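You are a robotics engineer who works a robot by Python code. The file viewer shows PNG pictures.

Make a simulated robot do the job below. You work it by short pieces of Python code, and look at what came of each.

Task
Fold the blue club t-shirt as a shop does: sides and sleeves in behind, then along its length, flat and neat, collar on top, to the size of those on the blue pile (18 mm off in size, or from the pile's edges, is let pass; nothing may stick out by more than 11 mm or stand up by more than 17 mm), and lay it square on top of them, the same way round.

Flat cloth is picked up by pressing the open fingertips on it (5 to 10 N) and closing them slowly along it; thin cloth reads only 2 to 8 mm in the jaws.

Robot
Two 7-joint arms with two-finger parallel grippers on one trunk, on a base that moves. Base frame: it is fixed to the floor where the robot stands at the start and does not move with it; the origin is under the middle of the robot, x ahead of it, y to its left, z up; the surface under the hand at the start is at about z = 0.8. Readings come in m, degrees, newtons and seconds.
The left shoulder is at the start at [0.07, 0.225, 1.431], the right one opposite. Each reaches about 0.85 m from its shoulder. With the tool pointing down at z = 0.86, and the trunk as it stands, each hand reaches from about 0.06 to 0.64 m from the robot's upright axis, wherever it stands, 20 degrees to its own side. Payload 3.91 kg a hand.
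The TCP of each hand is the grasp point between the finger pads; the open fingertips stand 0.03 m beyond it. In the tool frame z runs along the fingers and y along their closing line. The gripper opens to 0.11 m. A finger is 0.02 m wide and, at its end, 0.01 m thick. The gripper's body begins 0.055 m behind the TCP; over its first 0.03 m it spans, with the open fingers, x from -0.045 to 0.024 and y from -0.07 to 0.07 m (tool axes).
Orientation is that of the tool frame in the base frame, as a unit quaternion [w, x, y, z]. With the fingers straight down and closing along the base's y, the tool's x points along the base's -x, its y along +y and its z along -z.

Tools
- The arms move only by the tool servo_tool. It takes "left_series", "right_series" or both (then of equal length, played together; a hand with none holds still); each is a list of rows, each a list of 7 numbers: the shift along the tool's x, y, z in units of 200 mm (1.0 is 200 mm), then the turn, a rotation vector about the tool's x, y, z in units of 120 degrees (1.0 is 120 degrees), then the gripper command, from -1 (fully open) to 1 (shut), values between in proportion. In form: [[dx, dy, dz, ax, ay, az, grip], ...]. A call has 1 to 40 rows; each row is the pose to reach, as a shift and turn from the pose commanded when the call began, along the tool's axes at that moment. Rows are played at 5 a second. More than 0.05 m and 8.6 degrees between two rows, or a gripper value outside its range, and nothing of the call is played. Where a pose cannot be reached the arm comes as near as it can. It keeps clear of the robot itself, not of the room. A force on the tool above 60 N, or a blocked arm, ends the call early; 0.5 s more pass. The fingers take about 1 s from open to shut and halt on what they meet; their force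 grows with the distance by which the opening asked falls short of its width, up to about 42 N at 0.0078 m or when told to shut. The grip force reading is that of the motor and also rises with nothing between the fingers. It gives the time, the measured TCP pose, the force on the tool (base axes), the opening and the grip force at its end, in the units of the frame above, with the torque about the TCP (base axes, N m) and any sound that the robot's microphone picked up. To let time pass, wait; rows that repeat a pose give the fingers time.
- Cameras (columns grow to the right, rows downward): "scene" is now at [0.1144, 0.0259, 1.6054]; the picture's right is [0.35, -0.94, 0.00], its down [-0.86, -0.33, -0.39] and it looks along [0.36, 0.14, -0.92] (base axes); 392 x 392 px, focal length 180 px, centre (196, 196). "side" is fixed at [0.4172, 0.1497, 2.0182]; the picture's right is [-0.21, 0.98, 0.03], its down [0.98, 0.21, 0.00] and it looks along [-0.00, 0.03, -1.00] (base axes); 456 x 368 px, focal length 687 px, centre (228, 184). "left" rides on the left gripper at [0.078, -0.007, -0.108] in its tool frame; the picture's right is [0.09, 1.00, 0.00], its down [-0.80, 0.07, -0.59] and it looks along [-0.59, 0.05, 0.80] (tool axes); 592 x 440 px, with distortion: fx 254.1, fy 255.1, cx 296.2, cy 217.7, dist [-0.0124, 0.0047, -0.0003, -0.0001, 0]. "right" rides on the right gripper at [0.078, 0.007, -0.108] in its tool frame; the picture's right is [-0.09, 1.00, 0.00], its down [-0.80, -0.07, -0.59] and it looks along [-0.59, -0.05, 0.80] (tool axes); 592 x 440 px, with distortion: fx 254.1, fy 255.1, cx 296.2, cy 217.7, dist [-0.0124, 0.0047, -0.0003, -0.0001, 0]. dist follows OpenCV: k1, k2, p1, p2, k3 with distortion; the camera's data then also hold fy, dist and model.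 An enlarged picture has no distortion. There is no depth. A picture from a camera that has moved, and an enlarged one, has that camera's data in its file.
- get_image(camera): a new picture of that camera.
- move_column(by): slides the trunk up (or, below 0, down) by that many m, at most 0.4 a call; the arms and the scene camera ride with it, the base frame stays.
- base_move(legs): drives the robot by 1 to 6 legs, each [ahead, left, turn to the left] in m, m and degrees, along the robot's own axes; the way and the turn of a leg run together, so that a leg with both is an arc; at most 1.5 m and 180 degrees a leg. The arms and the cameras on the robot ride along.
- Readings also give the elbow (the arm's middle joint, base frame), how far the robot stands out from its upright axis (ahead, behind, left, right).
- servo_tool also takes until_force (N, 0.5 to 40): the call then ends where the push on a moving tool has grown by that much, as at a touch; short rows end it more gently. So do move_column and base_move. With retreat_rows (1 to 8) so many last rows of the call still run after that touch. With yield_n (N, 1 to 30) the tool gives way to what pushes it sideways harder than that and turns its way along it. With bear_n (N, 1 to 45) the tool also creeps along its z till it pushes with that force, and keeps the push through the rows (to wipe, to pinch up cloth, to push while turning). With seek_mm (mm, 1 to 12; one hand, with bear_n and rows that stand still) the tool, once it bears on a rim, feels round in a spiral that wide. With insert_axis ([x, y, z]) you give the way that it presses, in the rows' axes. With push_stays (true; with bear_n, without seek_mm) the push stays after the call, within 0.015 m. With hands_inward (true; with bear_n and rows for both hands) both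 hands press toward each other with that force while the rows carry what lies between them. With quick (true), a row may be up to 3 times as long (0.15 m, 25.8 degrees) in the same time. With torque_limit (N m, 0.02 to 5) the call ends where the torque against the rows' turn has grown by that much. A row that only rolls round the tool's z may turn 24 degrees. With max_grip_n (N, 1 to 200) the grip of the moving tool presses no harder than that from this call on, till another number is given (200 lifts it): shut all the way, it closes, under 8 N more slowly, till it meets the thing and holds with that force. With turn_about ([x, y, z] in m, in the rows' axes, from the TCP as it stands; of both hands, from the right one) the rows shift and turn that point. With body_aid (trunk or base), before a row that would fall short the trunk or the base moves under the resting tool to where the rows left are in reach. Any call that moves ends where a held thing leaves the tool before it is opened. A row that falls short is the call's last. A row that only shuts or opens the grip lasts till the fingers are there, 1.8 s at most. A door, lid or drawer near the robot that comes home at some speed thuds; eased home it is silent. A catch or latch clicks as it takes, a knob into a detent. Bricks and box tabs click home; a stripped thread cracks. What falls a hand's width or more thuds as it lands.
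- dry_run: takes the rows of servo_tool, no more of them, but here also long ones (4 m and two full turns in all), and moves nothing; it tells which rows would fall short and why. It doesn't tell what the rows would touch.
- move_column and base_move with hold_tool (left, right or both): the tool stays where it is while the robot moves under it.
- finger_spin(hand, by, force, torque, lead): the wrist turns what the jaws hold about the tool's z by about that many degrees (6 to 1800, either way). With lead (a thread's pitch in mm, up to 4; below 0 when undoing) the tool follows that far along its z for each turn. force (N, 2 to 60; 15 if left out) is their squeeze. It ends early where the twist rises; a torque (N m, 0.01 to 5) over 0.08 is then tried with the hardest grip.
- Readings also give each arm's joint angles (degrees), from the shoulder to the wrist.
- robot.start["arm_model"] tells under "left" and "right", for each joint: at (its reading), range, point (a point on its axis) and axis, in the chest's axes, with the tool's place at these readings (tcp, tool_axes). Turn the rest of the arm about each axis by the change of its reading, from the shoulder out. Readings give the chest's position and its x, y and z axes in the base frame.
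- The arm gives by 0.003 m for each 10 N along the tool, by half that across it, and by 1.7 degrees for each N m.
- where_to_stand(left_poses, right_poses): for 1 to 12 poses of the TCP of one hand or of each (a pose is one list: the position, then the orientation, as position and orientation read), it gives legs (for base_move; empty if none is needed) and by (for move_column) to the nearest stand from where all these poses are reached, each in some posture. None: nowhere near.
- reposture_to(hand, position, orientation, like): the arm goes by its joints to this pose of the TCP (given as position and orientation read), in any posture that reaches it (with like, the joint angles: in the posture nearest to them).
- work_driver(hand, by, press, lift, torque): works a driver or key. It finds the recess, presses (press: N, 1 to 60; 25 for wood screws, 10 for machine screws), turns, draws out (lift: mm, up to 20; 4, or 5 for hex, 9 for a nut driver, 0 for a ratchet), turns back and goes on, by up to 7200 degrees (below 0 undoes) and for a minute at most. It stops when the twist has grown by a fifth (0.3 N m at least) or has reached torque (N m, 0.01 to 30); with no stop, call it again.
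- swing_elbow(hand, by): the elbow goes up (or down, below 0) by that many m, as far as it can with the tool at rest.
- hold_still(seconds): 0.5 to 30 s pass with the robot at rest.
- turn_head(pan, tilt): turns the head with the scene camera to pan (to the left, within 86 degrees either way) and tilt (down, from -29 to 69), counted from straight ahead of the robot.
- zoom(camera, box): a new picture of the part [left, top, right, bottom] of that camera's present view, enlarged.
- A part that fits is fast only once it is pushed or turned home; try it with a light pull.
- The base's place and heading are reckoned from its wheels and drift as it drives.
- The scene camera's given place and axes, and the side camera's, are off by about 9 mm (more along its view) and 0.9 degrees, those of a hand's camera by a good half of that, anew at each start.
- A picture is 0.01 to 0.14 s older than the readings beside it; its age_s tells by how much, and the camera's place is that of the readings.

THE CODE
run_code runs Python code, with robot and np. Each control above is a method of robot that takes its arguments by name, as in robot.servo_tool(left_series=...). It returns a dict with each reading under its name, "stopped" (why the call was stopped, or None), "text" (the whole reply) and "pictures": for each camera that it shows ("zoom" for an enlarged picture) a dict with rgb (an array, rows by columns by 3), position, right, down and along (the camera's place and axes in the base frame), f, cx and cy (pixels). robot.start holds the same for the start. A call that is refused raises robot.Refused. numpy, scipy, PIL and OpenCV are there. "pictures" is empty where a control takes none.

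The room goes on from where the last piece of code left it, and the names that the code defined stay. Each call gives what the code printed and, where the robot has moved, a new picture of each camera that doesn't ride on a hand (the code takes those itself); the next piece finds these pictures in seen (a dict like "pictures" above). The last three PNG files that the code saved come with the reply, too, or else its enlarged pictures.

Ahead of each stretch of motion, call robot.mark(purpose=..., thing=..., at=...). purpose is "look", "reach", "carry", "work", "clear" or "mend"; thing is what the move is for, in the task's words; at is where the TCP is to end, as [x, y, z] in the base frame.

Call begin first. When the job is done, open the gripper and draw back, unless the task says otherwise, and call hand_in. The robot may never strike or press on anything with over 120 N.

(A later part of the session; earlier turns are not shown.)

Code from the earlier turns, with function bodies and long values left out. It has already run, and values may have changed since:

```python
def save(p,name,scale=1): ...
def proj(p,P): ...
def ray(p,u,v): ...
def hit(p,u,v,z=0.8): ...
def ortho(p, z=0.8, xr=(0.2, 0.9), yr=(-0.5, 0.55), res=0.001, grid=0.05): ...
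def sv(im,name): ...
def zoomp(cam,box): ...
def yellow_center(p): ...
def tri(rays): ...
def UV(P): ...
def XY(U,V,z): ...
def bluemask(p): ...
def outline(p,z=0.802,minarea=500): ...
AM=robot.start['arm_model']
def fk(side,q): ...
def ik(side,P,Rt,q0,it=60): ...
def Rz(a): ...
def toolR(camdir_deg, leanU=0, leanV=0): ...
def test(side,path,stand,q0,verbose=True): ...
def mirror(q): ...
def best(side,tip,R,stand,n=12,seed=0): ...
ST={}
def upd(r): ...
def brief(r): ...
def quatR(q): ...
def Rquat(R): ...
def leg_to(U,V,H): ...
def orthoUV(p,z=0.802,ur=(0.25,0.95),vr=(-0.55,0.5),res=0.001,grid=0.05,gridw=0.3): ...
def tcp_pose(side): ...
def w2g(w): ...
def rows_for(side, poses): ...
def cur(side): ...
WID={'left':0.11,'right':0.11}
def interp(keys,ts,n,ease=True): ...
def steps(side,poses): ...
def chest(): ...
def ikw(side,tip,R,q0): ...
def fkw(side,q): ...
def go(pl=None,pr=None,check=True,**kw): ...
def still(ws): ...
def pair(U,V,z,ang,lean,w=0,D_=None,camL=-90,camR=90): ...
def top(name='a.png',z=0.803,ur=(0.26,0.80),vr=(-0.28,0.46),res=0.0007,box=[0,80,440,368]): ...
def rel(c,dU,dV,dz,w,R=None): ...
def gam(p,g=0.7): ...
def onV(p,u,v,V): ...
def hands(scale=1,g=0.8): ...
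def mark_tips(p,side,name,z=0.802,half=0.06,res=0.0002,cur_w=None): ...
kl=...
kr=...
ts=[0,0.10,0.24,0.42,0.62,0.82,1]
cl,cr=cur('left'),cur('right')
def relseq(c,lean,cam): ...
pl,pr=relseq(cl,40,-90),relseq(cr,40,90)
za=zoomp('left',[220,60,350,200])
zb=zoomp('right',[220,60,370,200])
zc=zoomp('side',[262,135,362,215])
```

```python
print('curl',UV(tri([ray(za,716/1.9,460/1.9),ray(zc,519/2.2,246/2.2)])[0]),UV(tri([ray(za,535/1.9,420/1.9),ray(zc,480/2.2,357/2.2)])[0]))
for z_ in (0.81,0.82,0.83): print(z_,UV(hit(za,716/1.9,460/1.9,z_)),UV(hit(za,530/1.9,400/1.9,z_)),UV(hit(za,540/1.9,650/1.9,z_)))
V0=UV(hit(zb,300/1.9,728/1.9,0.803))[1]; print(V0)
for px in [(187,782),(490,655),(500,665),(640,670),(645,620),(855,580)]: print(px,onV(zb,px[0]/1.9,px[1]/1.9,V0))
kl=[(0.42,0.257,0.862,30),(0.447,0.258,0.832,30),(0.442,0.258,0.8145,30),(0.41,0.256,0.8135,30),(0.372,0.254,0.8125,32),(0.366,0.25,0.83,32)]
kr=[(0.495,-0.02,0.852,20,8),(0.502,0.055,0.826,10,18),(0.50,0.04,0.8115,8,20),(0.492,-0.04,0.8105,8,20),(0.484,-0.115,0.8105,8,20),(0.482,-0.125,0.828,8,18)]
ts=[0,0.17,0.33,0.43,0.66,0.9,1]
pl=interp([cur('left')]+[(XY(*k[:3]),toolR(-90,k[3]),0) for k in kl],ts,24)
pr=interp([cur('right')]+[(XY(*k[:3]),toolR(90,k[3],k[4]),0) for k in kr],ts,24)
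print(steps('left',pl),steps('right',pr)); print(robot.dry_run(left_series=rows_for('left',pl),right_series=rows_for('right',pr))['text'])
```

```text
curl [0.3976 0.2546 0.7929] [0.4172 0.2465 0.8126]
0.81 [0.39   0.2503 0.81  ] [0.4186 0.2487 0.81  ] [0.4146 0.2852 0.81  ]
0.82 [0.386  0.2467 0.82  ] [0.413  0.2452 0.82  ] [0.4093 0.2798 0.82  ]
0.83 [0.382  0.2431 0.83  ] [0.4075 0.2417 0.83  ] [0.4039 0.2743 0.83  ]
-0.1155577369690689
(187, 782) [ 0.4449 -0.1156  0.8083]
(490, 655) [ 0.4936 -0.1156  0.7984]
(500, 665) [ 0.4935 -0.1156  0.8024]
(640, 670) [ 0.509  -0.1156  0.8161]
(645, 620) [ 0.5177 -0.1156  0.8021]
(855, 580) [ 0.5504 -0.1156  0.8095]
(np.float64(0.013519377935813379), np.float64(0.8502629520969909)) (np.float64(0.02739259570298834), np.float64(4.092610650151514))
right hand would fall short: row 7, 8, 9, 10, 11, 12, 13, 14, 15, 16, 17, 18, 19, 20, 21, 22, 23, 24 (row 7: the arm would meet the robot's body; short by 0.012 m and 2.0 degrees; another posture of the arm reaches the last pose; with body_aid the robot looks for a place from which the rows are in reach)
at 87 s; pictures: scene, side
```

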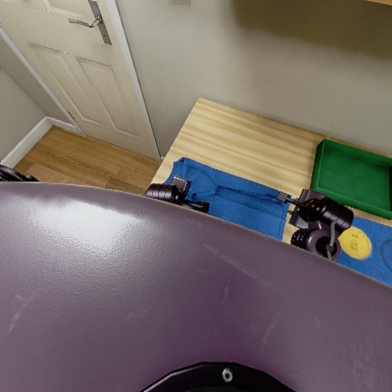

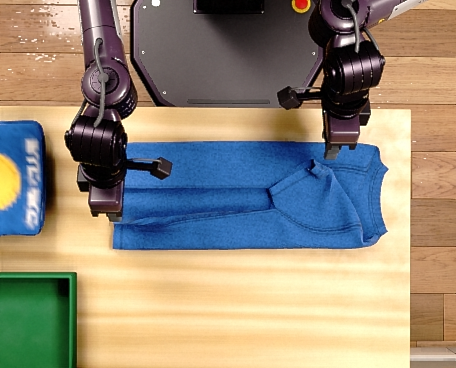

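```python
ok=None
for lu,lv,v0 in [(8,28,0.04),(20,20,0.04),(25,28,0.04),(0,25,0.04),(20,25,0.02)]:
    kr=[(0.495,-0.025,0.852,(27+lu)/2,lv*0.6),(0.502,v0+0.012,0.826,lu,lv),(0.50,v0,0.813,lu,lv),(0.494,-0.04,0.812,lu,lv),(0.486,-0.115,0.812,lu,lv),(0.484,-0.125,0.83,lu,lv*0.8)]
    pr=interp([cur('right')]+[(XY(*k[:3]),toolR(90,k[3],k[4]),0) for k in kr],ts,24)
    print(lu,lv,v0,steps('right',pr),robot.dry_run(right_series=rows_for('right',pr))['text'][:200])
```

```text
8 28 0.04 (np.float64(0.028279474434182404), np.float64(5.230738950942835)) right hand would fall short: row 4, 5, 6, 7, 8, 9, 10, 11, 12, 13, 14, 15, 16, 17, 18, 19, 20, 21, 22, 23, 24 (row 4: the arm would meet the robot's body; short by 0.019 m and 5.0 degrees; another pos
20 20 0.04 (np.float64(0.028609497887669474), np.float64(3.3864343280332085)) every row is in reach
25 28 0.04 (np.float64(0.02840847059546557), np.float64(4.57279546403837)) every row is in reach
0 25 0.04 (np.float64(0.028494540175324892), np.float64(5.4646597853831045)) right hand would fall short: row 7, 8, 9, 10, 11 (row 7: the arm would meet the robot's body; short by 0.009 m and 2.0 degrees; another posture of the arm reaches the last pose; with body_aid the robo
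20 25 0.02 (np.float64(0.021134480587275198), np.float64(4.178854785665221)) every row is in reach
at 87 s; pictures: scene, side
```

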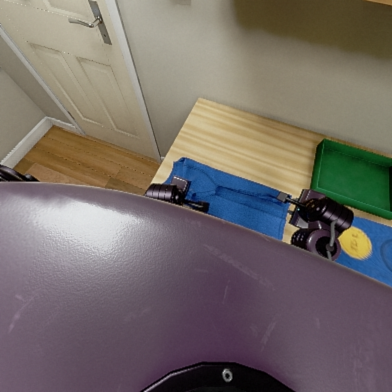

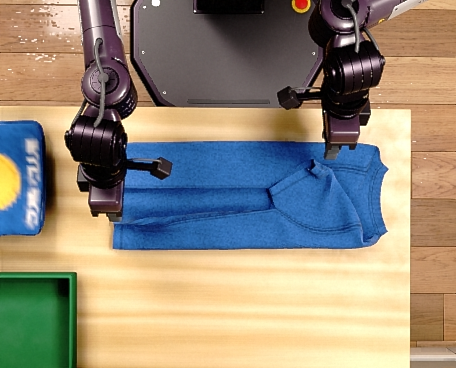

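```python
lu,lv,v0=20,20,0.04
kl=[(0.42,0.258,0.862,30),(0.446,0.259,0.832,30),(0.441,0.259,0.8135,30),(0.41,0.258,0.8125,30),(0.372,0.256,0.812,32),(0.366,0.252,0.832,32)]
kr=[(0.495,-0.025,0.852,(27+lu)/2,lv*0.6),(0.504,v0+0.012,0.826,lu,lv),(0.503,v0,0.813,lu,lv),(0.499,-0.04,0.812,lu,lv),(0.490,-0.115,0.812,lu,lv),(0.488,-0.125,0.832,lu,lv*0.8)]
pl=interp([cur('left')]+[(XY(*k[:3]),toolR(-90,k[3]),0) for k in kl],ts,24)
pr=interp([cur('right')]+[(XY(*k[:3]),toolR(90,k[3],k[4]),0) for k in kr],ts,24)
robot.mark(purpose='work',thing='smooth the curled sleeve tip and hem edge of the blue club t-shirt',at=list(pl[-1][0]-0.03*pl[-1][1][:,2]))
r=go(pl,pr)
Lp,Rp=hands(1.5)
T3=top()
```

```text
t 94.6 stopped None
l tipUV [0.3652 0.2516 0.832 ] F [0.1, -0.4, 1.0] w 0.0 gf 32.7 q [-40.0, 14.7, -32.3, 131.6, 44.8, -51.7, 76.1]
r tipUV [ 0.4876 -0.1248  0.8321] F [-1.3, -0.3, 0.3] w 0.0 gf 32.9 q [-5.4, 17.1, 13.5, 107.5, -83.6, -53.9, 172.6]
base [0.0283, 0.1161, 12.5] chest [0.0233, 0.1157, 1.2804]
at 95 s; pictures: scene, side, l.png, r.png, a.png
```

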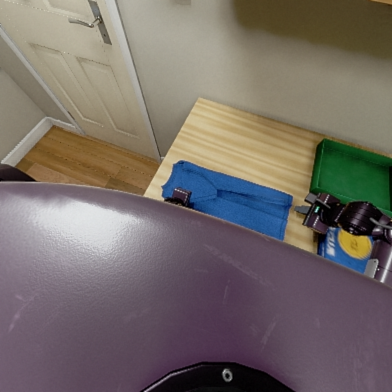

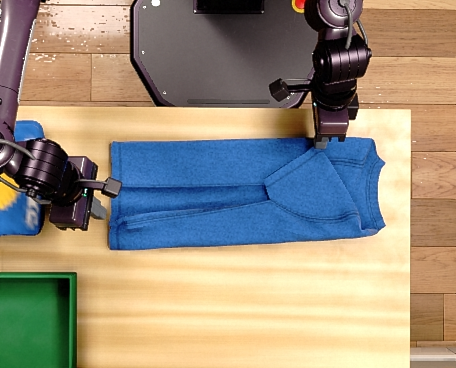

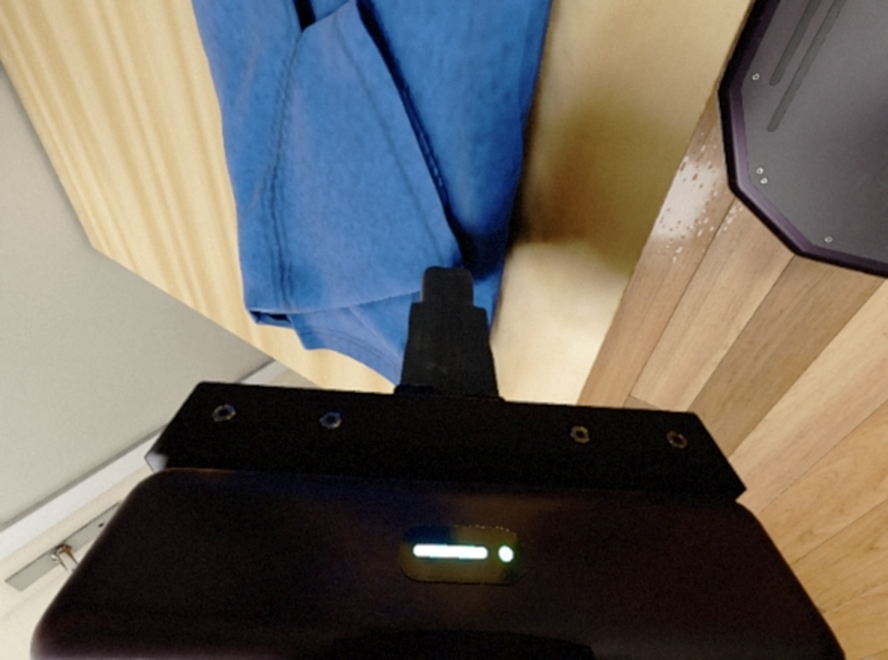

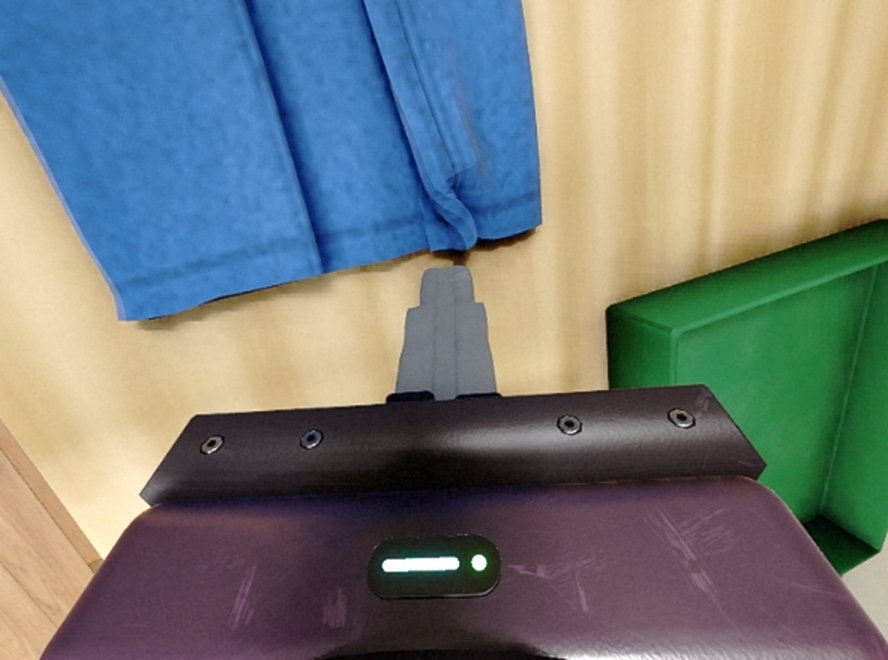

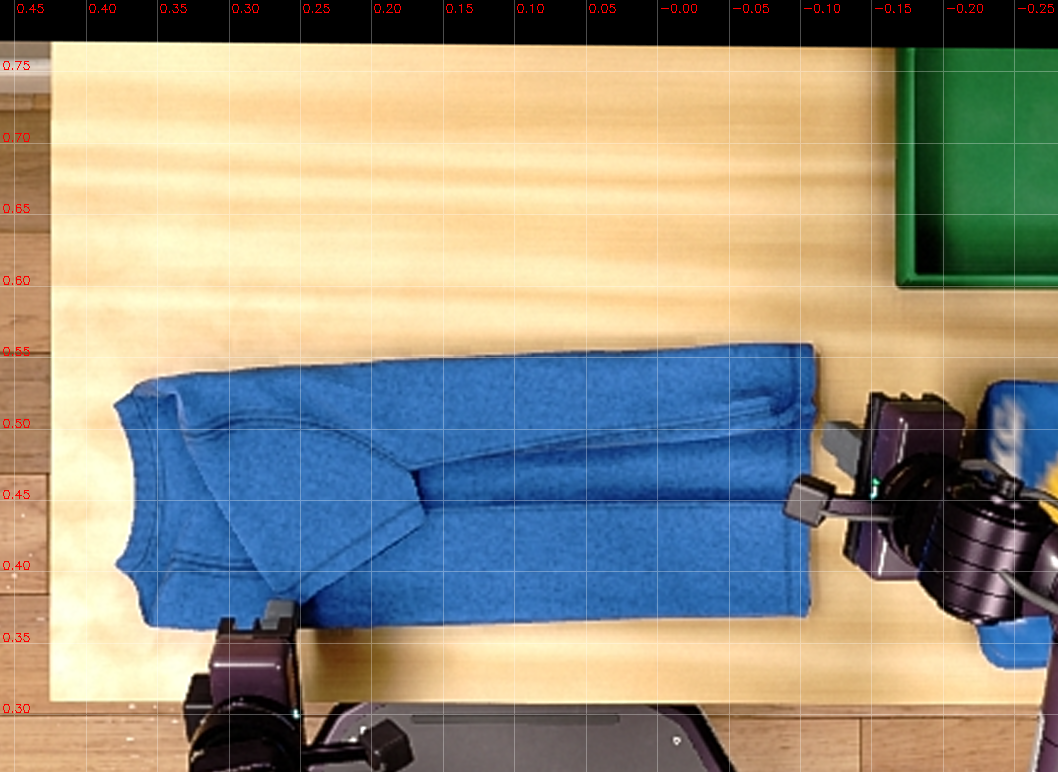

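```python
za=zoomp('side',[290,135,400,250]); sv(orthoUV(gam(za,0.7),z=0.805,ur=(0.34,0.56),vr=(0.20,0.41),res=0.00025,grid=0.02),'a.png')
zb=zoomp('left',[140,150,280,260]); save(gam(zb,0.7),'b.png',1.7)
zc=zoomp('right',[250,70,390,190]); save(gam(zc,0.7),'c.png',1.7)
tl=XY(0.452,0.312,0.80)
pl=interp([cur('left'),(XY(0.40,0.28,0.848),toolR(-90,16),0.06),(tl+[0,0,0.036],toolR(-90,2),0.085),(tl+[0,0,0.014],toolR(-90),0.085)],[0,0.35,0.75,1],12)
print(steps('left',pl),robot.dry_run(left_series=rows_for('left',pl))['text'])
```

```text
(np.float64(0.019569817471845267), np.float64(4.212578017692847)) every row is in reach
at 95 s; pictures: scene, side, a.png, b.png, c.png
```

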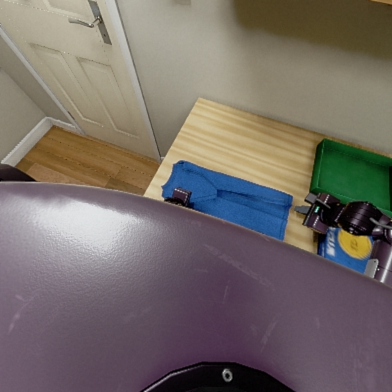

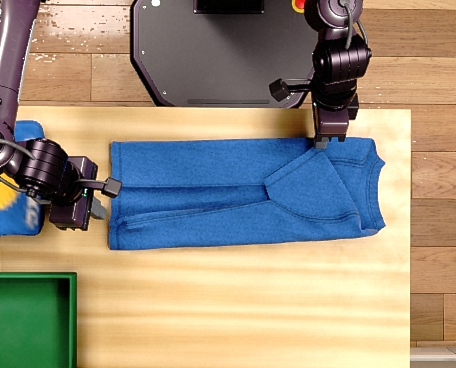

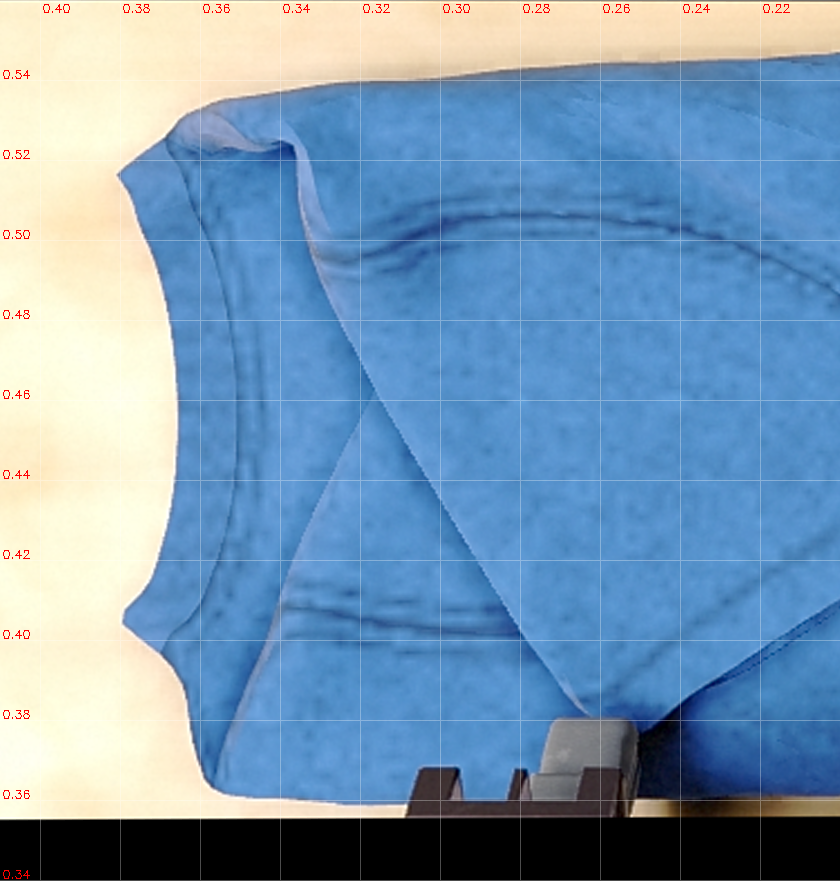

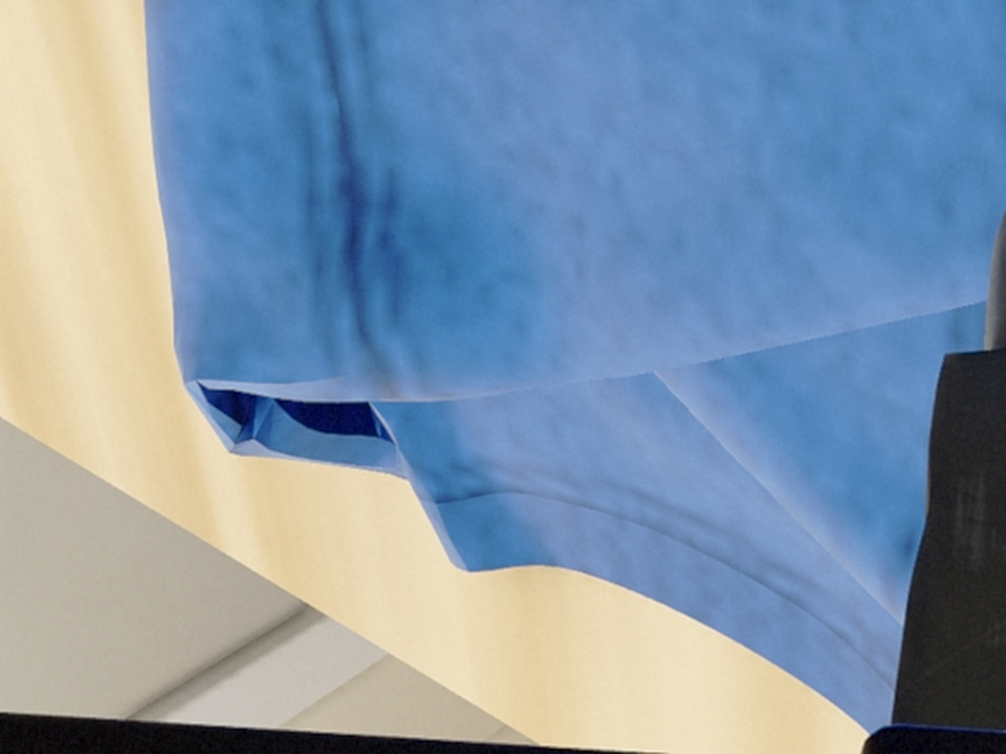

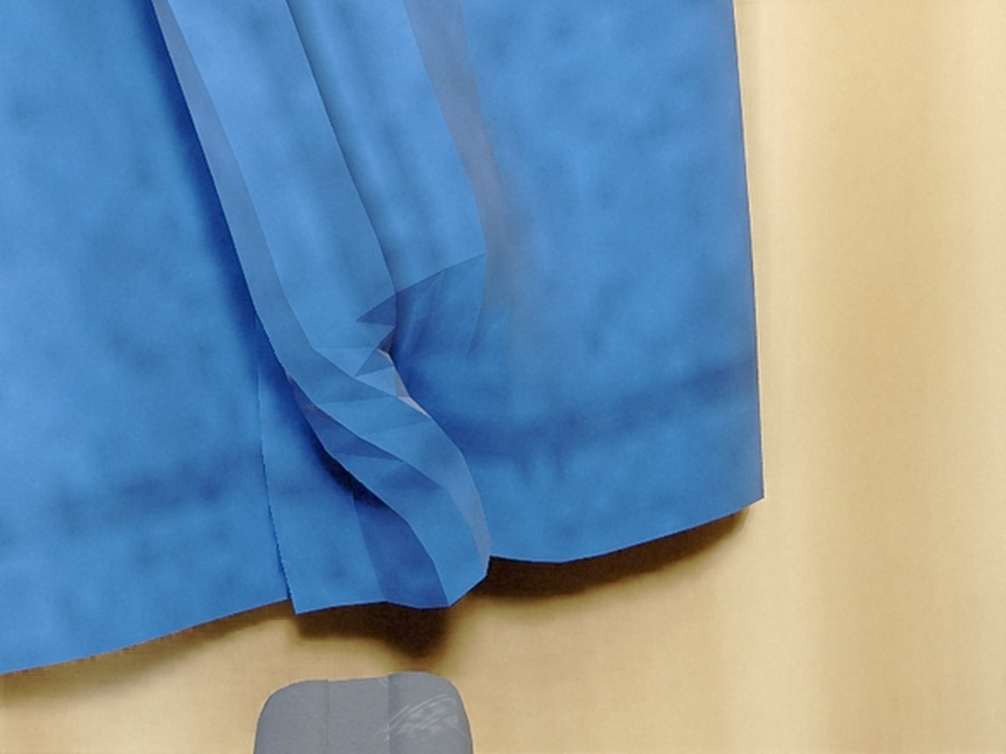

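```python
tl=XY(0.443,0.312,0.80)
pl=interp([cur('left'),(XY(0.395,0.278,0.85),toolR(-90,16),0.055),(tl+[0,0,0.038],toolR(-90,2),0.08),(tl+[0,0,0.011],toolR(-90),0.08)],[0,0.35,0.72,1],12)
pr=interp([cur('right'),(XY(0.485,-0.11,0.88),toolR(90,24,8),0.012),(XY(0.48,-0.06,0.935),toolR(90,28,0),0.026)],[0,0.45,1],12)
robot.mark(purpose='mend',thing='far shoulder fold of the blue club t-shirt',at=list(tl+[0,0,0.035]))
r=go(pl,pr)
rows=still([0.08]*6)+[[0,-0.002*k/0.2,0,0,0,0,w2g(0.08+0.004*k)] for k in range(1,8)]
r=upd(robot.servo_tool(left_series=rows,bear_n=5)); brief(r); WID['left']=0.108
Lp,Rp=hands(1.5); T3=top()
```

```text
NOT RUN: right hand would fall short: row 2, 3, 4, 5, 6, 7, 8, 9, 10, 11, 12 (row 2: joint 5, 7 at its end (1 is at the shoulder); short by 0.012 m and 2.0 degrees; another posture of the arm reaches the last pose; with body_aid the robot looks for a place from which the rows are in reach)
Traceback (most recent call last):
  File "code43", line 6, in <module>
    r=go(pl,pr)
  File "code15", line 9, in go
    print('NOT RUN:',d['text']); raise RuntimeError('short')
                                 ^^^^^^^^^^^^^^^^^^^^^^^^^^^
RuntimeError: short
at 95 s; pictures: scene, side
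```

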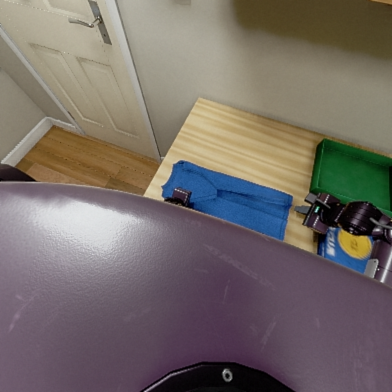

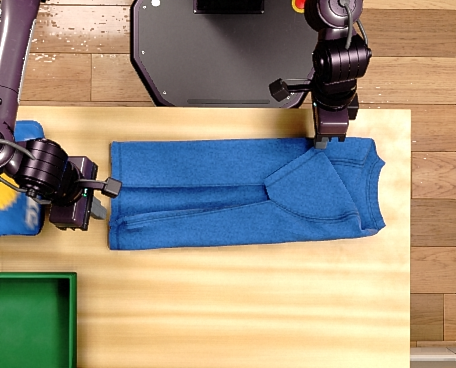

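```python
print(np.round(cur('right')[1],3)); print(np.round(toolR(90,20,16),3))
for mid,end in [((0.485,-0.11,0.85,100,14,0),(0.48,-0.07,0.925,120,24,-5)),((0.485,-0.11,0.845,100,10,0),(0.48,-0.07,0.915,110,20,0)),((0.485,-0.10,0.85,95,20,-2),(0.48,-0.06,0.925,100,26,-5))]:
    pr=interp([cur('right'),(XY(*mid[:3]),toolR(*mid[3:]),0.012),(XY(*end[:3]),toolR(*end[3:]),0.026)],[0,0.45,1],12)
    print(steps('right',pr),robot.dry_run(right_series=rows_for('right',pr))['text'][:220])
```

```text
[[-0.196  0.937  0.287]
 [ 0.941  0.098  0.324]
 [ 0.275  0.334 -0.901]]
[[-0.201  0.939  0.28 ]
 [ 0.94   0.104  0.325]
 [ 0.276  0.329 -0.903]]
(np.float64(0.01720339507033235), np.float64(4.555125886969977)) right hand would fall short: row 2, 3, 4, 5, 6, 7, 8, 9, 10, 11, 12 (row 2: joint 5, 7 at its end (1 is at the shoulder); short by 0.006 m and 4.0 degrees; another posture of the arm reaches the last pose; with body_aid 
(np.float64(0.016577320281633497), np.float64(4.804717693913018)) right hand would fall short: row 2, 3, 4, 5, 6, 7, 8, 9, 10, 11, 12 (row 2: joint 5, 7 at its end (1 is at the shoulder); short by 0.006 m and 5.0 degrees; another posture of the arm reaches the last pose; with body_aid 
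(np.float64(0.016879729449447854), np.float64(4.162447590272559)) right hand would fall short: row 4, 5 (row 4: joint 5, 7 at its end (1 is at the shoulder); short by 0.006 m and 2.0 degrees; another posture of the arm reaches the last pose; with body_aid the robot looks for a place fr
at 95 s; pictures: scene, side
```

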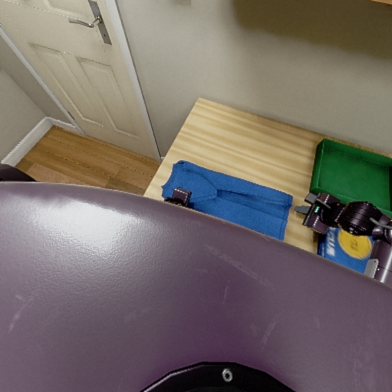

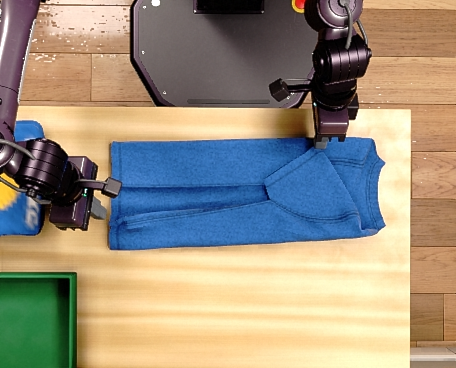

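```python
for mid,end in [((0.49,-0.105,0.855,92,30,0),(0.49,-0.06,0.925,95,40,-3)),((0.49,-0.10,0.85,92,28,-3),(0.49,-0.06,0.925,95,35,-8))]:
    pr=interp([cur('right'),(XY(*mid[:3]),toolR(*mid[3:]),0.012),(XY(*end[:3]),toolR(*end[3:]),0.026)],[0,0.45,1],12)
    print(steps('right',pr),robot.dry_run(right_series=rows_for('right',pr))['text'][:220])
    q=ST['right_joint angles']
    for t_,R_,w_ in pr[1::2]:
        q,ep,er=ikw('right',t_,R_,q); print(np.round(q),round(ep,4))
```

```text
(np.float64(0.015881151610286942), np.float64(3.9925192115472914)) every row is in reach
[ -8.  16.  10. 111. -75. -60. 167.] 0.0001
[-13.  20.   3. 117. -57. -65. 157.] 0.0
[-14.  30.  -9. 122. -38. -68. 152.] 0.0
[-12.  37. -16. 126. -29. -69. 151.] 0.0001
[ -8.  42. -25. 130. -21. -72. 151.] 0.0
[ -2.  46. -31. 132. -16. -75. 152.] 0.0001
(np.float64(0.016759838023562706), np.float64(4.366141574384029)) every row is in reach
[ -7.  16.   9. 111. -76. -61. 167.] 0.0001
[-10.  21.  -0. 116. -58. -68. 159.] 0.0
[ -9.  31. -13. 120. -42. -72. 157.] 0.0
[ -7.  33. -18. 123. -39. -76. 157.] 0.0
[ -4.  33. -21. 127. -38. -81. 157.] 0.0
[ -3.  31. -22. 129. -39. -85. 156.] 0.0
at 95 s; pictures: scene, side
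```

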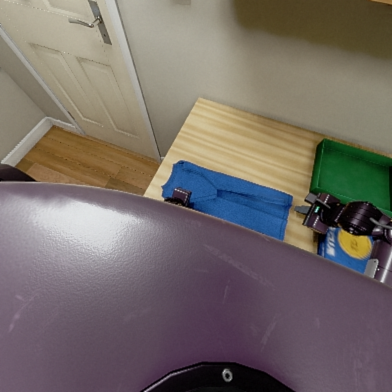

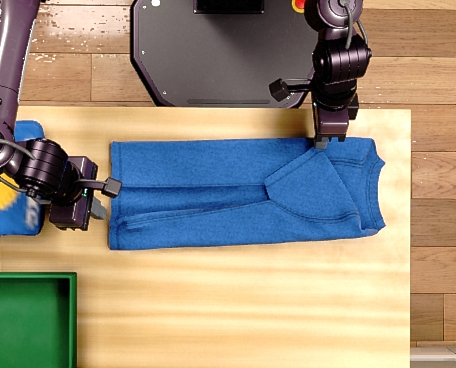

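```python
mid,end=(0.49,-0.105,0.855,94,30,0),(0.49,-0.06,0.925,105,40,-3)
pr=interp([cur('right'),(XY(*mid[:3]),toolR(*mid[3:]),0.012),(XY(*end[:3]),toolR(*end[3:]),0.026)],[0,0.45,1],12)
robot.mark(purpose='mend',thing='far shoulder fold of the blue club t-shirt',at=list(tl+[0,0,0.035]))
r=go(pl,pr)
rows=still([0.08]*6)+[[0,-0.002*k/0.2,0,0,0,0,w2g(0.08+0.004*k)] for k in range(1,8)]
r=upd(robot.servo_tool(left_series=rows,bear_n=5)); brief(r); WID['left']=0.108
Lp,Rp=hands(1.5); T3=top()
```

```text
t 97.9 stopped None
l tipUV [0.4434 0.312  0.8105] F [-2.3, -0.9, -0.8] w 0.0796 gf 0.1 q [-0.7, 15.7, -26.0, 106.1, 59.9, -105.9, 57.4]
r tipUV [ 0.4899 -0.0606  0.9256] F [-1.3, -1.7, 1.8] w 0.0248 gf 0.0 q [-4.0, 46.9, -29.3, 133.3, -19.8, -73.8, 145.3]
base [0.0283, 0.1161, 12.5] chest [0.0245, 0.1162, 1.2807]
t 100.9 stopped None
l tipUV [0.4567 0.3113 0.8042] F [-3.4, -1.8, 4.9] w 0.1078 gf 0.1 q [1.2, 13.5, -25.1, 102.4, 59.2, -104.6, 56.5]
r tipUV [ 0.4893 -0.0608  0.9257] F [-1.3, -1.7, 1.7] w 0.0248 gf 0.0 q [-4.0, 46.8, -29.3, 133.2, -19.8, -73.8, 145.3]
base [0.0283, 0.1161, 12.5] chest [0.0235, 0.1156, 1.2808]
at 101 s; pictures: scene, side, l.png, r.png, a.png
```

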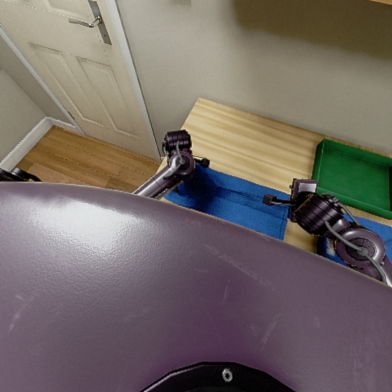

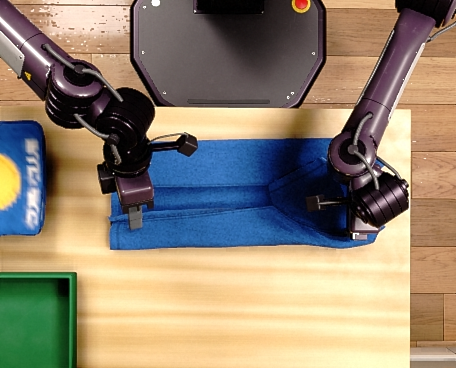

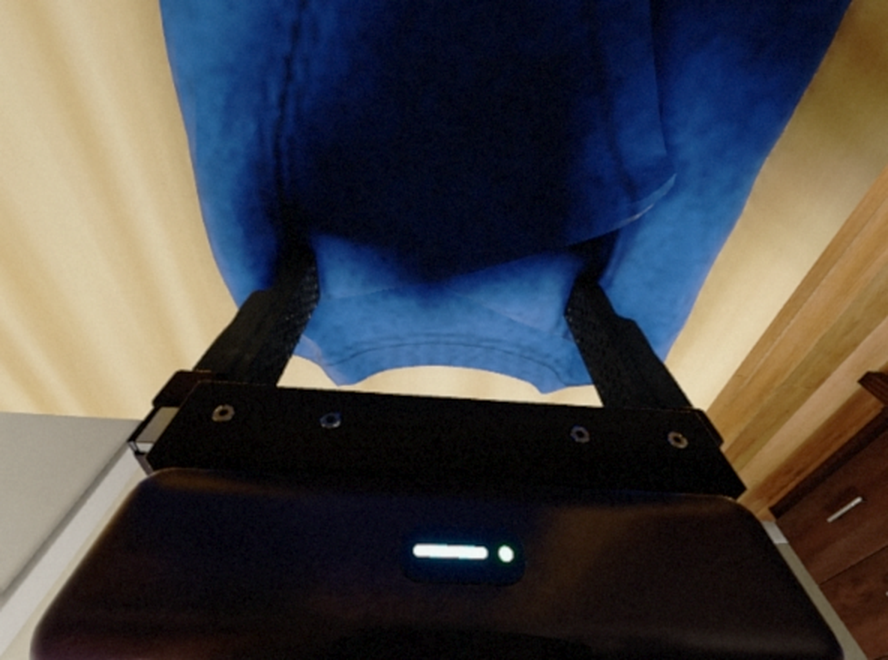

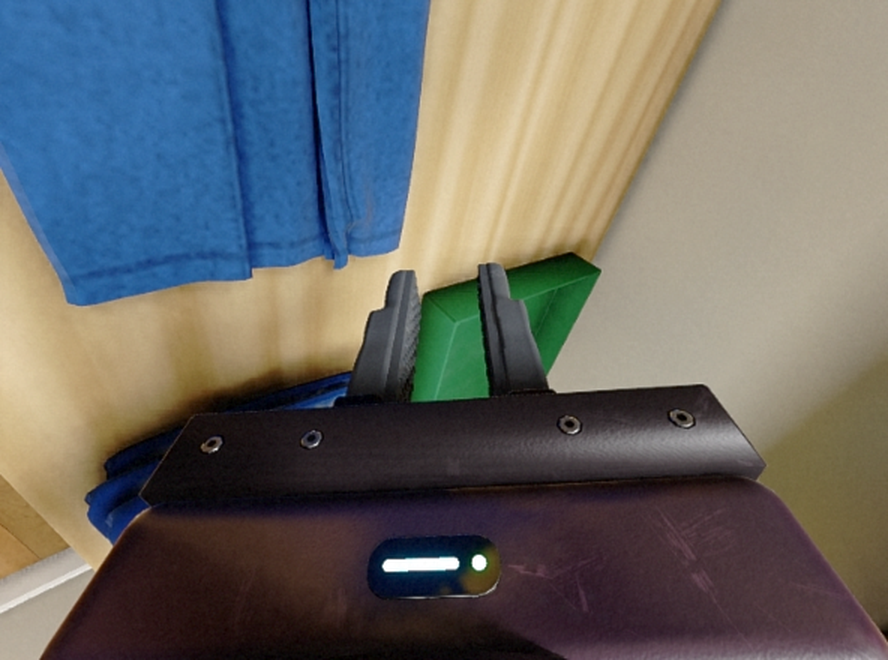

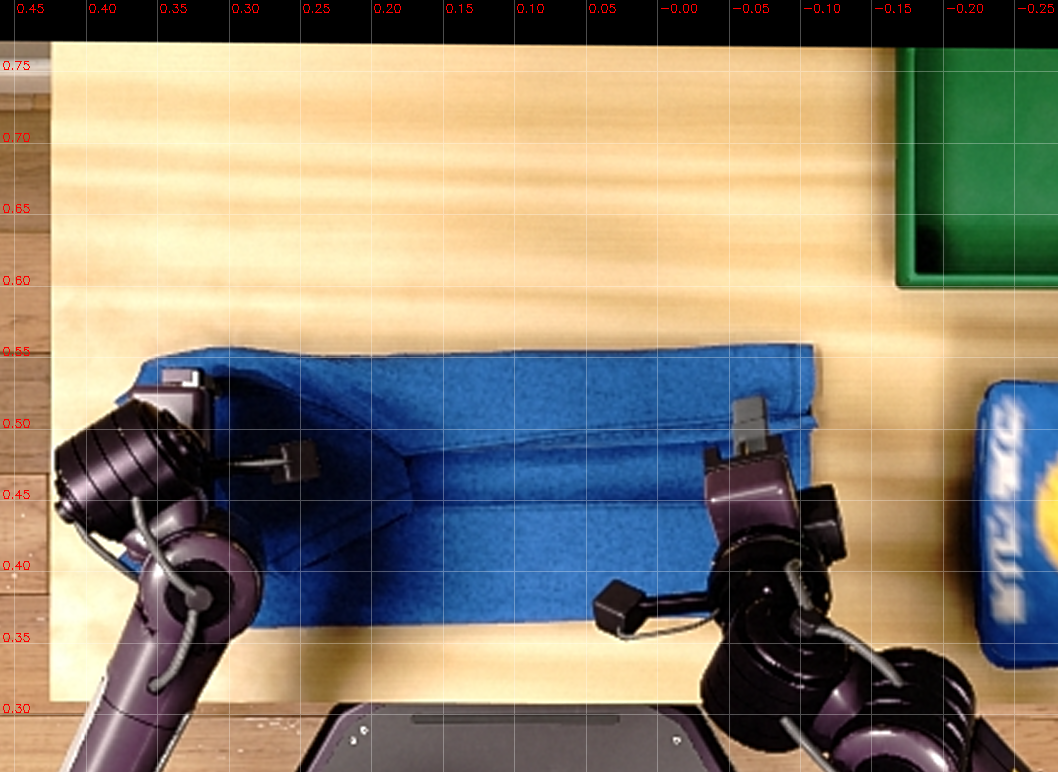

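```python
def segd(p1,q1,p2,q2):
    a=np.linspace(0,1,9)[:,None]; A=p1+(q1-p1)*a; B=p2+(q2-p2)*a
    return np.linalg.norm(A[:,None]-B[None],axis=-1).min()
def caps(side,q):
    p,R,pts,_=fk(side,q); z=R[:,2]
    cam=p+R@np.array([0.078,0,-0.108])
    return [(pts[1],pts[3],0.05),(pts[3],pts[4],0.042),(pts[4],pts[5],0.05),(pts[5],p-0.1*z,0.05),(p-0.075*z+0.05*R[:,1]-0.01*R[:,0],p-0.075*z-0.05*R[:,1]-0.01*R[:,0],0.035),(cam,cam,0.025)]
def armclear(ql,qr):
    return min(segd(a[0],a[1],b[0],b[1])-a[2]-b[2] for a in caps('left',ql) for b in caps('right',qr))
def track(side,path,q0):
    q=np.array(q0,float); out=[]
    for tip,R,stand in path:
        U,V,H,zc=stand; c=XY(U,V,zc); Rc=Rz(H)
        q,ep,er=ik(side,Rc.T@(tip-0.03*R[:,2]-c),Rc.T@R,q,it=100); out.append((q,ep,er))
    return out
def seeds(side,tip,R,stand,n=10):
    return [q for m,q in best(side,tip,R,(stand[0]-0.005,)+tuple(stand[1:]),n=n) if abs(q[2])<95 and -8<q[1]<80]
def path4(role,psi,Ub,dV0,dV1,zc0,zc1,phi0=-75,phi1=55):
    U0=0.52 if role=='far' else 0.375; U1=U0-0.02; cam=0 if role=='far' else 180; P=[]
    s0=(Ub,0.43+dV0,12.05,zc0); s1=(Ub,-0.44+dV1,12.05,zc1)
    for s in np.linspace(0,1,7):
        P.append((XY(U0,0.43-0.03*s,0.805+0.33*s),toolR(cam,psi,phi0*(1-s)),s0))
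    off=0.40-s0[1]
    for s in np.linspace(0,1,7):
        P.append((XY(U1,(s1[1]+off)*(1-s)+(-0.44)*s,1.135-0.265*s),toolR(cam,psi,phi1*s),s1))
    return P
for assign in (('left','right'),('right','left')):
  for psif,psin,Ub,dV0,dV1 in ((40,55,-0.10,0.15,-0.10),(45,60,-0.12,0.15,-0.12)):
    print('far hand',assign[0],psif,psin,Ub)
    T={}
    for side,role,psi in ((assign[0],'far',psif),(assign[1],'near',psin)):
        P=path4(role,psi,Ub,dV0,dV1,1.28,1.28); sd=seeds(side,P[0][0],P[0][1],P[0][2])
        if not sd: print(side,'no seed'); continue
        trs=[track(side,P,s_) for s_ in sd[:4]]; t=min(trs,key=lambda t:max(x[1]+x[2]/300 for x in t)); T[side]=t
        for i in (0,3,6,10,13): print('  ',side[0],i,np.round(t[i][0]).astype(int),'%.3f %.0f'%t[i][1:])
    if len(T)==2: print('  clear',[round(armclear(a_[0],b_[0]),2) for a_,b_ in zip(T['left'],T['right'])])
```

```text
far hand left 40 55 -0.1
   l 0 [ 36   1 -74  40  11  18 -57] 0.000 0
   l 3 [ 56   9 -71  79 -26 -42 -57] 0.000 0
   l 6 [ 97 -21 -79  44 -81 -37 -31] 0.002 1
   l 10 [ 101  -20 -120   62  -82  -19  -16] 0.000 0
   l 13 [  78  -21 -143   49  -82  -30  -24] 0.003 1
   r 0 [ -1  -6 -49  62  82  -1 -54] 0.000 0
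   r 3 [ -8   4 -45 120  80 -30 -68] 0.000 0
   r 6 [  0 -21 -26 142  82 -58 -87] 0.032 6
   r 10 [-31 -15 -29 134  22 -47  -6] 0.000 0
   r 13 [-30 -20 -21 100  -8 -13  29] 0.000 0
  clear [np.float64(0.04), np.float64(0.04), np.float64(0.04), np.float64(0.04), np.float64(0.04), np.float64(0.05), np.float64(0.06), np.float64(0.04), np.float64(0.04), np.float64(0.04), np.float64(0.04), np.float64(0.04), np.float64(0.04), np.float64(0.04)]
far hand left 45 60 -0.12
   l 0 [ 40  -5 -85  29  23  15 -44] 0.000 0
   l 3 [ 63   9 -83  76 -19 -40 -49] 0.000 0
   l 6 [ 84 -21 -59  45 -73 -65 -50] 0.000 0
   l 10 [ 58  -7 -57  64 -82 -96 -61] 0.000 0
   l 13 [ 62   4 -96  57 -69 -85 -63] 0.000 0
   r 0 [  4   0 -58  61  82  -8 -49] 0.000 0
   r 3 [ -1  14 -50 118  79 -35 -57] 0.000 0
   r 6 [  4 -21 -24 142  82 -59 -86] 0.007 3
   r 10 [-27 -11 -31 130  24 -40  -2] 0.000 0
   r 13 [-24 -18 -27  93   3  -6  32] 0.000 0
  clear [np.float64(0.03), np.float64(0.04), np.float64(0.04), np.float64(0.04), np.float64(0.04), np.float64(0.04), np.float64(0.04), np.float64(0.04), np.float64(0.04), np.float64(0.03), np.float64(0.03), np.float64(0.03), np.float64(0.04), np.float64(0.04)]
far hand right 40 55 -0.1
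right no seed
   l 0 [ -7  -4 -40  72   7  13  73] 0.000 0
   l 3 [ -2 -10 -57 101  44 -37  23] 0.000 0
   l 6 [ 25 -21 -68  98  82 -55 -27] 0.030 17
   l 10 [ -8 -21 -59 104  82 -17 -64] 0.008 5
   l 13 [-11  -6 -48  91  78  -7 -61] 0.000 0
far hand right 45 60 -0.12
right no seed
   l 0 [  2  -2 -54  65  25  12  87] 0.000 0
   l 3 [ 10  -5 -66  96  51 -38  35] 0.000 0
   l 6 [ 28 -21 -69  94  82 -53 -25] 0.024 14
   l 10 [ -4 -21 -57 101  82 -18 -63] 0.000 0
   l 13 [ -7   2 -51  92  75 -12 -55] 0.000 0
at 101 s; pictures: none, as the robot has not moved
```

```python
def ik_opt(side,P,Rt,q0,it=40):
    # IK with a null-space push away from joint limits and from the trunk
    lo,hi=np.array(AM[side]['range']).T; lo=lo.copy(); lo[1]=-8; q=np.array(q0,float); mid=(lo+hi)/2; rg=(hi-lo)/2
    q,ep,er=ik(side,P,Rt,q,it=40)
    for k in range(it):
        p,R,pts,axs=fk(side,q); J=np.vstack([np.cross(axs,p-pts).T,0.2*axs.T]); n=np.linalg.svd(J)[2][-1]
        def cost(q): return np.sum(np.exp(-np.minimum(q-lo,hi-q)/12))
        c=[cost(q+s*4*n) for s in (-1,0,1)]; s=int(np.argmin(c))-1
        if s==0: break
        q,ep,er=ik(side,P,Rt,q+s*4*n,it=8)
    return q,ep,er,np.minimum(q-lo,hi-q).min()
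def relpose(role,Ub,dV,dz,H,psi,phi):
    U0=0.52 if role=='far' else 0.375; cam=0 if role=='far' else 180
    tip=XY(U0-Ub,-dV,-dz); R=toolR(cam,psi,phi); Rc=Rz(12.05+H)
    return Rc.T@(tip-0.03*R[:,2]),Rc.T@R
import itertools,time
t0=time.time(); res={}
for phi,dVs,Hs in ((-55,(0.1,0.2,0.3),(0,-15)),(0,(-0.05,0.05),(0,)),(40,(-0.2,-0.1,0.0),(0,12))):
    out=[]
    for Ub,dV,dz,H,psi in itertools.product((-0.05,-0.12),dVs,(0.3,0.42),Hs,(25,45)):
        a_=ik_opt('left',*relpose('far',Ub,dV,dz,H,psi,phi),[35,15,-50,80,0,-30,-40 ])
        b_=ik_opt('right',*relpose('near',Ub,dV,dz,H,psi+12,phi),[0,25,-50,110,30,-40,-30])
        if max(a_[1],b_[1])<0.002 and max(a_[2],b_[2])<1: out.append((min(a_[3],b_[3]),Ub,dV,dz,H,psi,np.round(a_[0]).astype(int).tolist(),np.round(b_[0]).astype(int).tolist(),round(armclear(a_[0],b_[0]),3)))
    out.sort(key=lambda t:-t[0]); print('phi',phi)
    for o in out[:7]: print('  %.0f'%o[0],o[1:])
print(time.time()-t0)
```

```text
phi -55
  20 (-0.05, 0.3, 0.3, -15, 45, [59, 14, -89, 84, 6, -48, -44], [-13, 19, -41, 124, 61, -28, -68], np.float64(0.03))
  19 (-0.12, 0.3, 0.3, -15, 45, [62, 11, -86, 71, 0, -38, -40], [1, 16, -43, 112, 60, -35, -64], np.float64(0.03))
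  15 (-0.05, 0.2, 0.42, 0, 45, [44, 7, -90, 70, 14, -26, -61], [-22, 8, -40, 105, 68, -7, -56], np.float64(0.03))
  14 (-0.05, 0.2, 0.42, -15, 45, [39, 24, -85, 83, 22, -31, -62], [-12, 6, -52, 97, 65, -11, -57], np.float64(0.03))
  14 (-0.05, 0.3, 0.42, -15, 45, [47, 6, -92, 64, 20, -34, -52], [-12, 21, -45, 103, 57, -18, -47], np.float64(0.03))
  14 (-0.12, 0.2, 0.42, -15, 45, [47, 21, -86, 71, 14, -25, -52], [4, 6, -58, 85, 67, -22, -50], np.float64(0.03))
  12 (-0.05, 0.2, 0.3, 0, 45, [55, 13, -86, 88, 2, -40, -51], [-24, 4, -42, 127, 72, -11, -80], np.float64(0.03))
phi 0
  23 (-0.12, -0.05, 0.42, 0, 25, [73, 15, -91, 63, -58, -30, -50], [34, 15, -71, 95, -11, -80, 83], np.float64(0.058))
  22 (-0.05, 0.05, 0.42, 0, 45, [48, 14, -81, 84, -15, -70, -84], [-12, 15, -57, 111, 60, -32, -3], np.float64(0.03))
  21 (-0.12, -0.05, 0.42, 0, 45, [52, 25, -78, 81, -22, -56, -83], [57, 13, -115, 93, 32, -80, 83], np.float64(0.03))
  16 (-0.12, 0.05, 0.42, 0, 45, [53, 8, -79, 69, -19, -60, -84], [10, 22, -68, 103, 58, -47, 15], np.float64(0.03))
  12 (-0.12, 0.05, 0.3, 0, 45, [51, 8, -59, 81, -38, -74, -85], [2, 6, -53, 119, 72, -50, -27], np.float64(0.03))
  9 (-0.05, 0.05, 0.42, 0, 25, [39, 1, -48, 71, -51, -75, -83], [28, 37, -76, 118, -1, -80, 80], np.float64(0.058))
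  9 (-0.05, 0.05, 0.3, 0, 45, [40, 12, -59, 98, -15, -85, -105], [-16, 1, -54, 129, 71, -35, -38], np.float64(0.015))
phi 40
  23 (-0.05, -0.1, 0.42, 0, 45, [52, 21, -91, 86, -13, -91, -107], [9, 15, -79, 98, 50, -31, 57], np.float64(0.011))
  23 (-0.12, -0.1, 0.42, 0, 45, [54, 15, -88, 70, -11, -82, -112], [28, 17, -88, 91, 43, -40, 79], np.float64(0.007))
  22 (-0.12, -0.2, 0.3, 12, 45, [59, 19, -75, 83, -29, -81, -116], [64, 14, -109, 102, 39, -77, 109], np.float64(-0.006))
  21 (-0.12, -0.1, 0.3, 0, 45, [54, 20, -70, 86, -20, -94, -121], [46, 21, -95, 109, 44, -60, 83], np.float64(-0.015))
  19 (-0.05, -0.2, 0.42, 0, 25, [36, 25, -58, 84, -22, -96, -122], [37, 11, -91, 94, 11, -51, 105], np.float64(0.007))
  19 (-0.05, -0.2, 0.42, 12, 25, [45, 11, -68, 72, -21, -91, -124], [33, 22, -87, 101, 22, -54, 100], np.float64(0.011))
  18 (-0.05, -0.1, 0.3, 12, 45, [55, 11, -80, 91, -13, -97, -125], [-7, 12, -62, 123, 62, -35, 26], np.float64(-0.019))
5.439681768417358
at 101 s; pictures: none, as the robot has not moved
```

```python
robot.mark(purpose='reach',thing='hem of the blue club t-shirt',at=list(XY(0.53,-0.105,0.83)))
r=upd(robot.move_column(by=0.065)); brief(r)
r=upd(robot.base_move(legs=[leg_to(0.045,-0.03,12.05)])); brief(r)
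Lp,Rp=hands(1.5); T3=top()
```

```text
t 102.4 stopped None
l tipUV [0.4578 0.3115 0.8665] F [-0.4, -0.4, -1.0] w 0.1081 gf 0.0 q [0.9, 13.1, -24.9, 102.3, 59.5, -103.8, 56.0]
r tipUV [ 0.4908 -0.0607  0.9902] F [-0.7, -2.4, 3.2] w 0.0248 gf 0.0 q [-3.6, 47.0, -29.6, 133.1, -20.4, -73.8, 146.1]
base [0.0284, 0.1161, 12.5] chest [0.0249, 0.1158, 1.3457]
t 104.3 stopped None
l tipUV [0.4518 0.1702 0.8676] F [1.0, -0.1, 1.7] w 0.1081 gf 0.0 q [0.9, 13.1, -24.7, 102.4, 59.5, -104.1, 55.9]
r tipUV [ 0.4813 -0.2021  0.9905] F [-0.1, -1.8, 1.6] w 0.0248 gf 0.1 q [-3.6, 46.9, -29.5, 133.3, -20.5, -74.0, 146.0]
base [0.0427, -0.0211, 12.0] chest [0.0464, -0.0207, 1.3456]
at 104 s; pictures: scene, side, l.png, r.png, a.png
```

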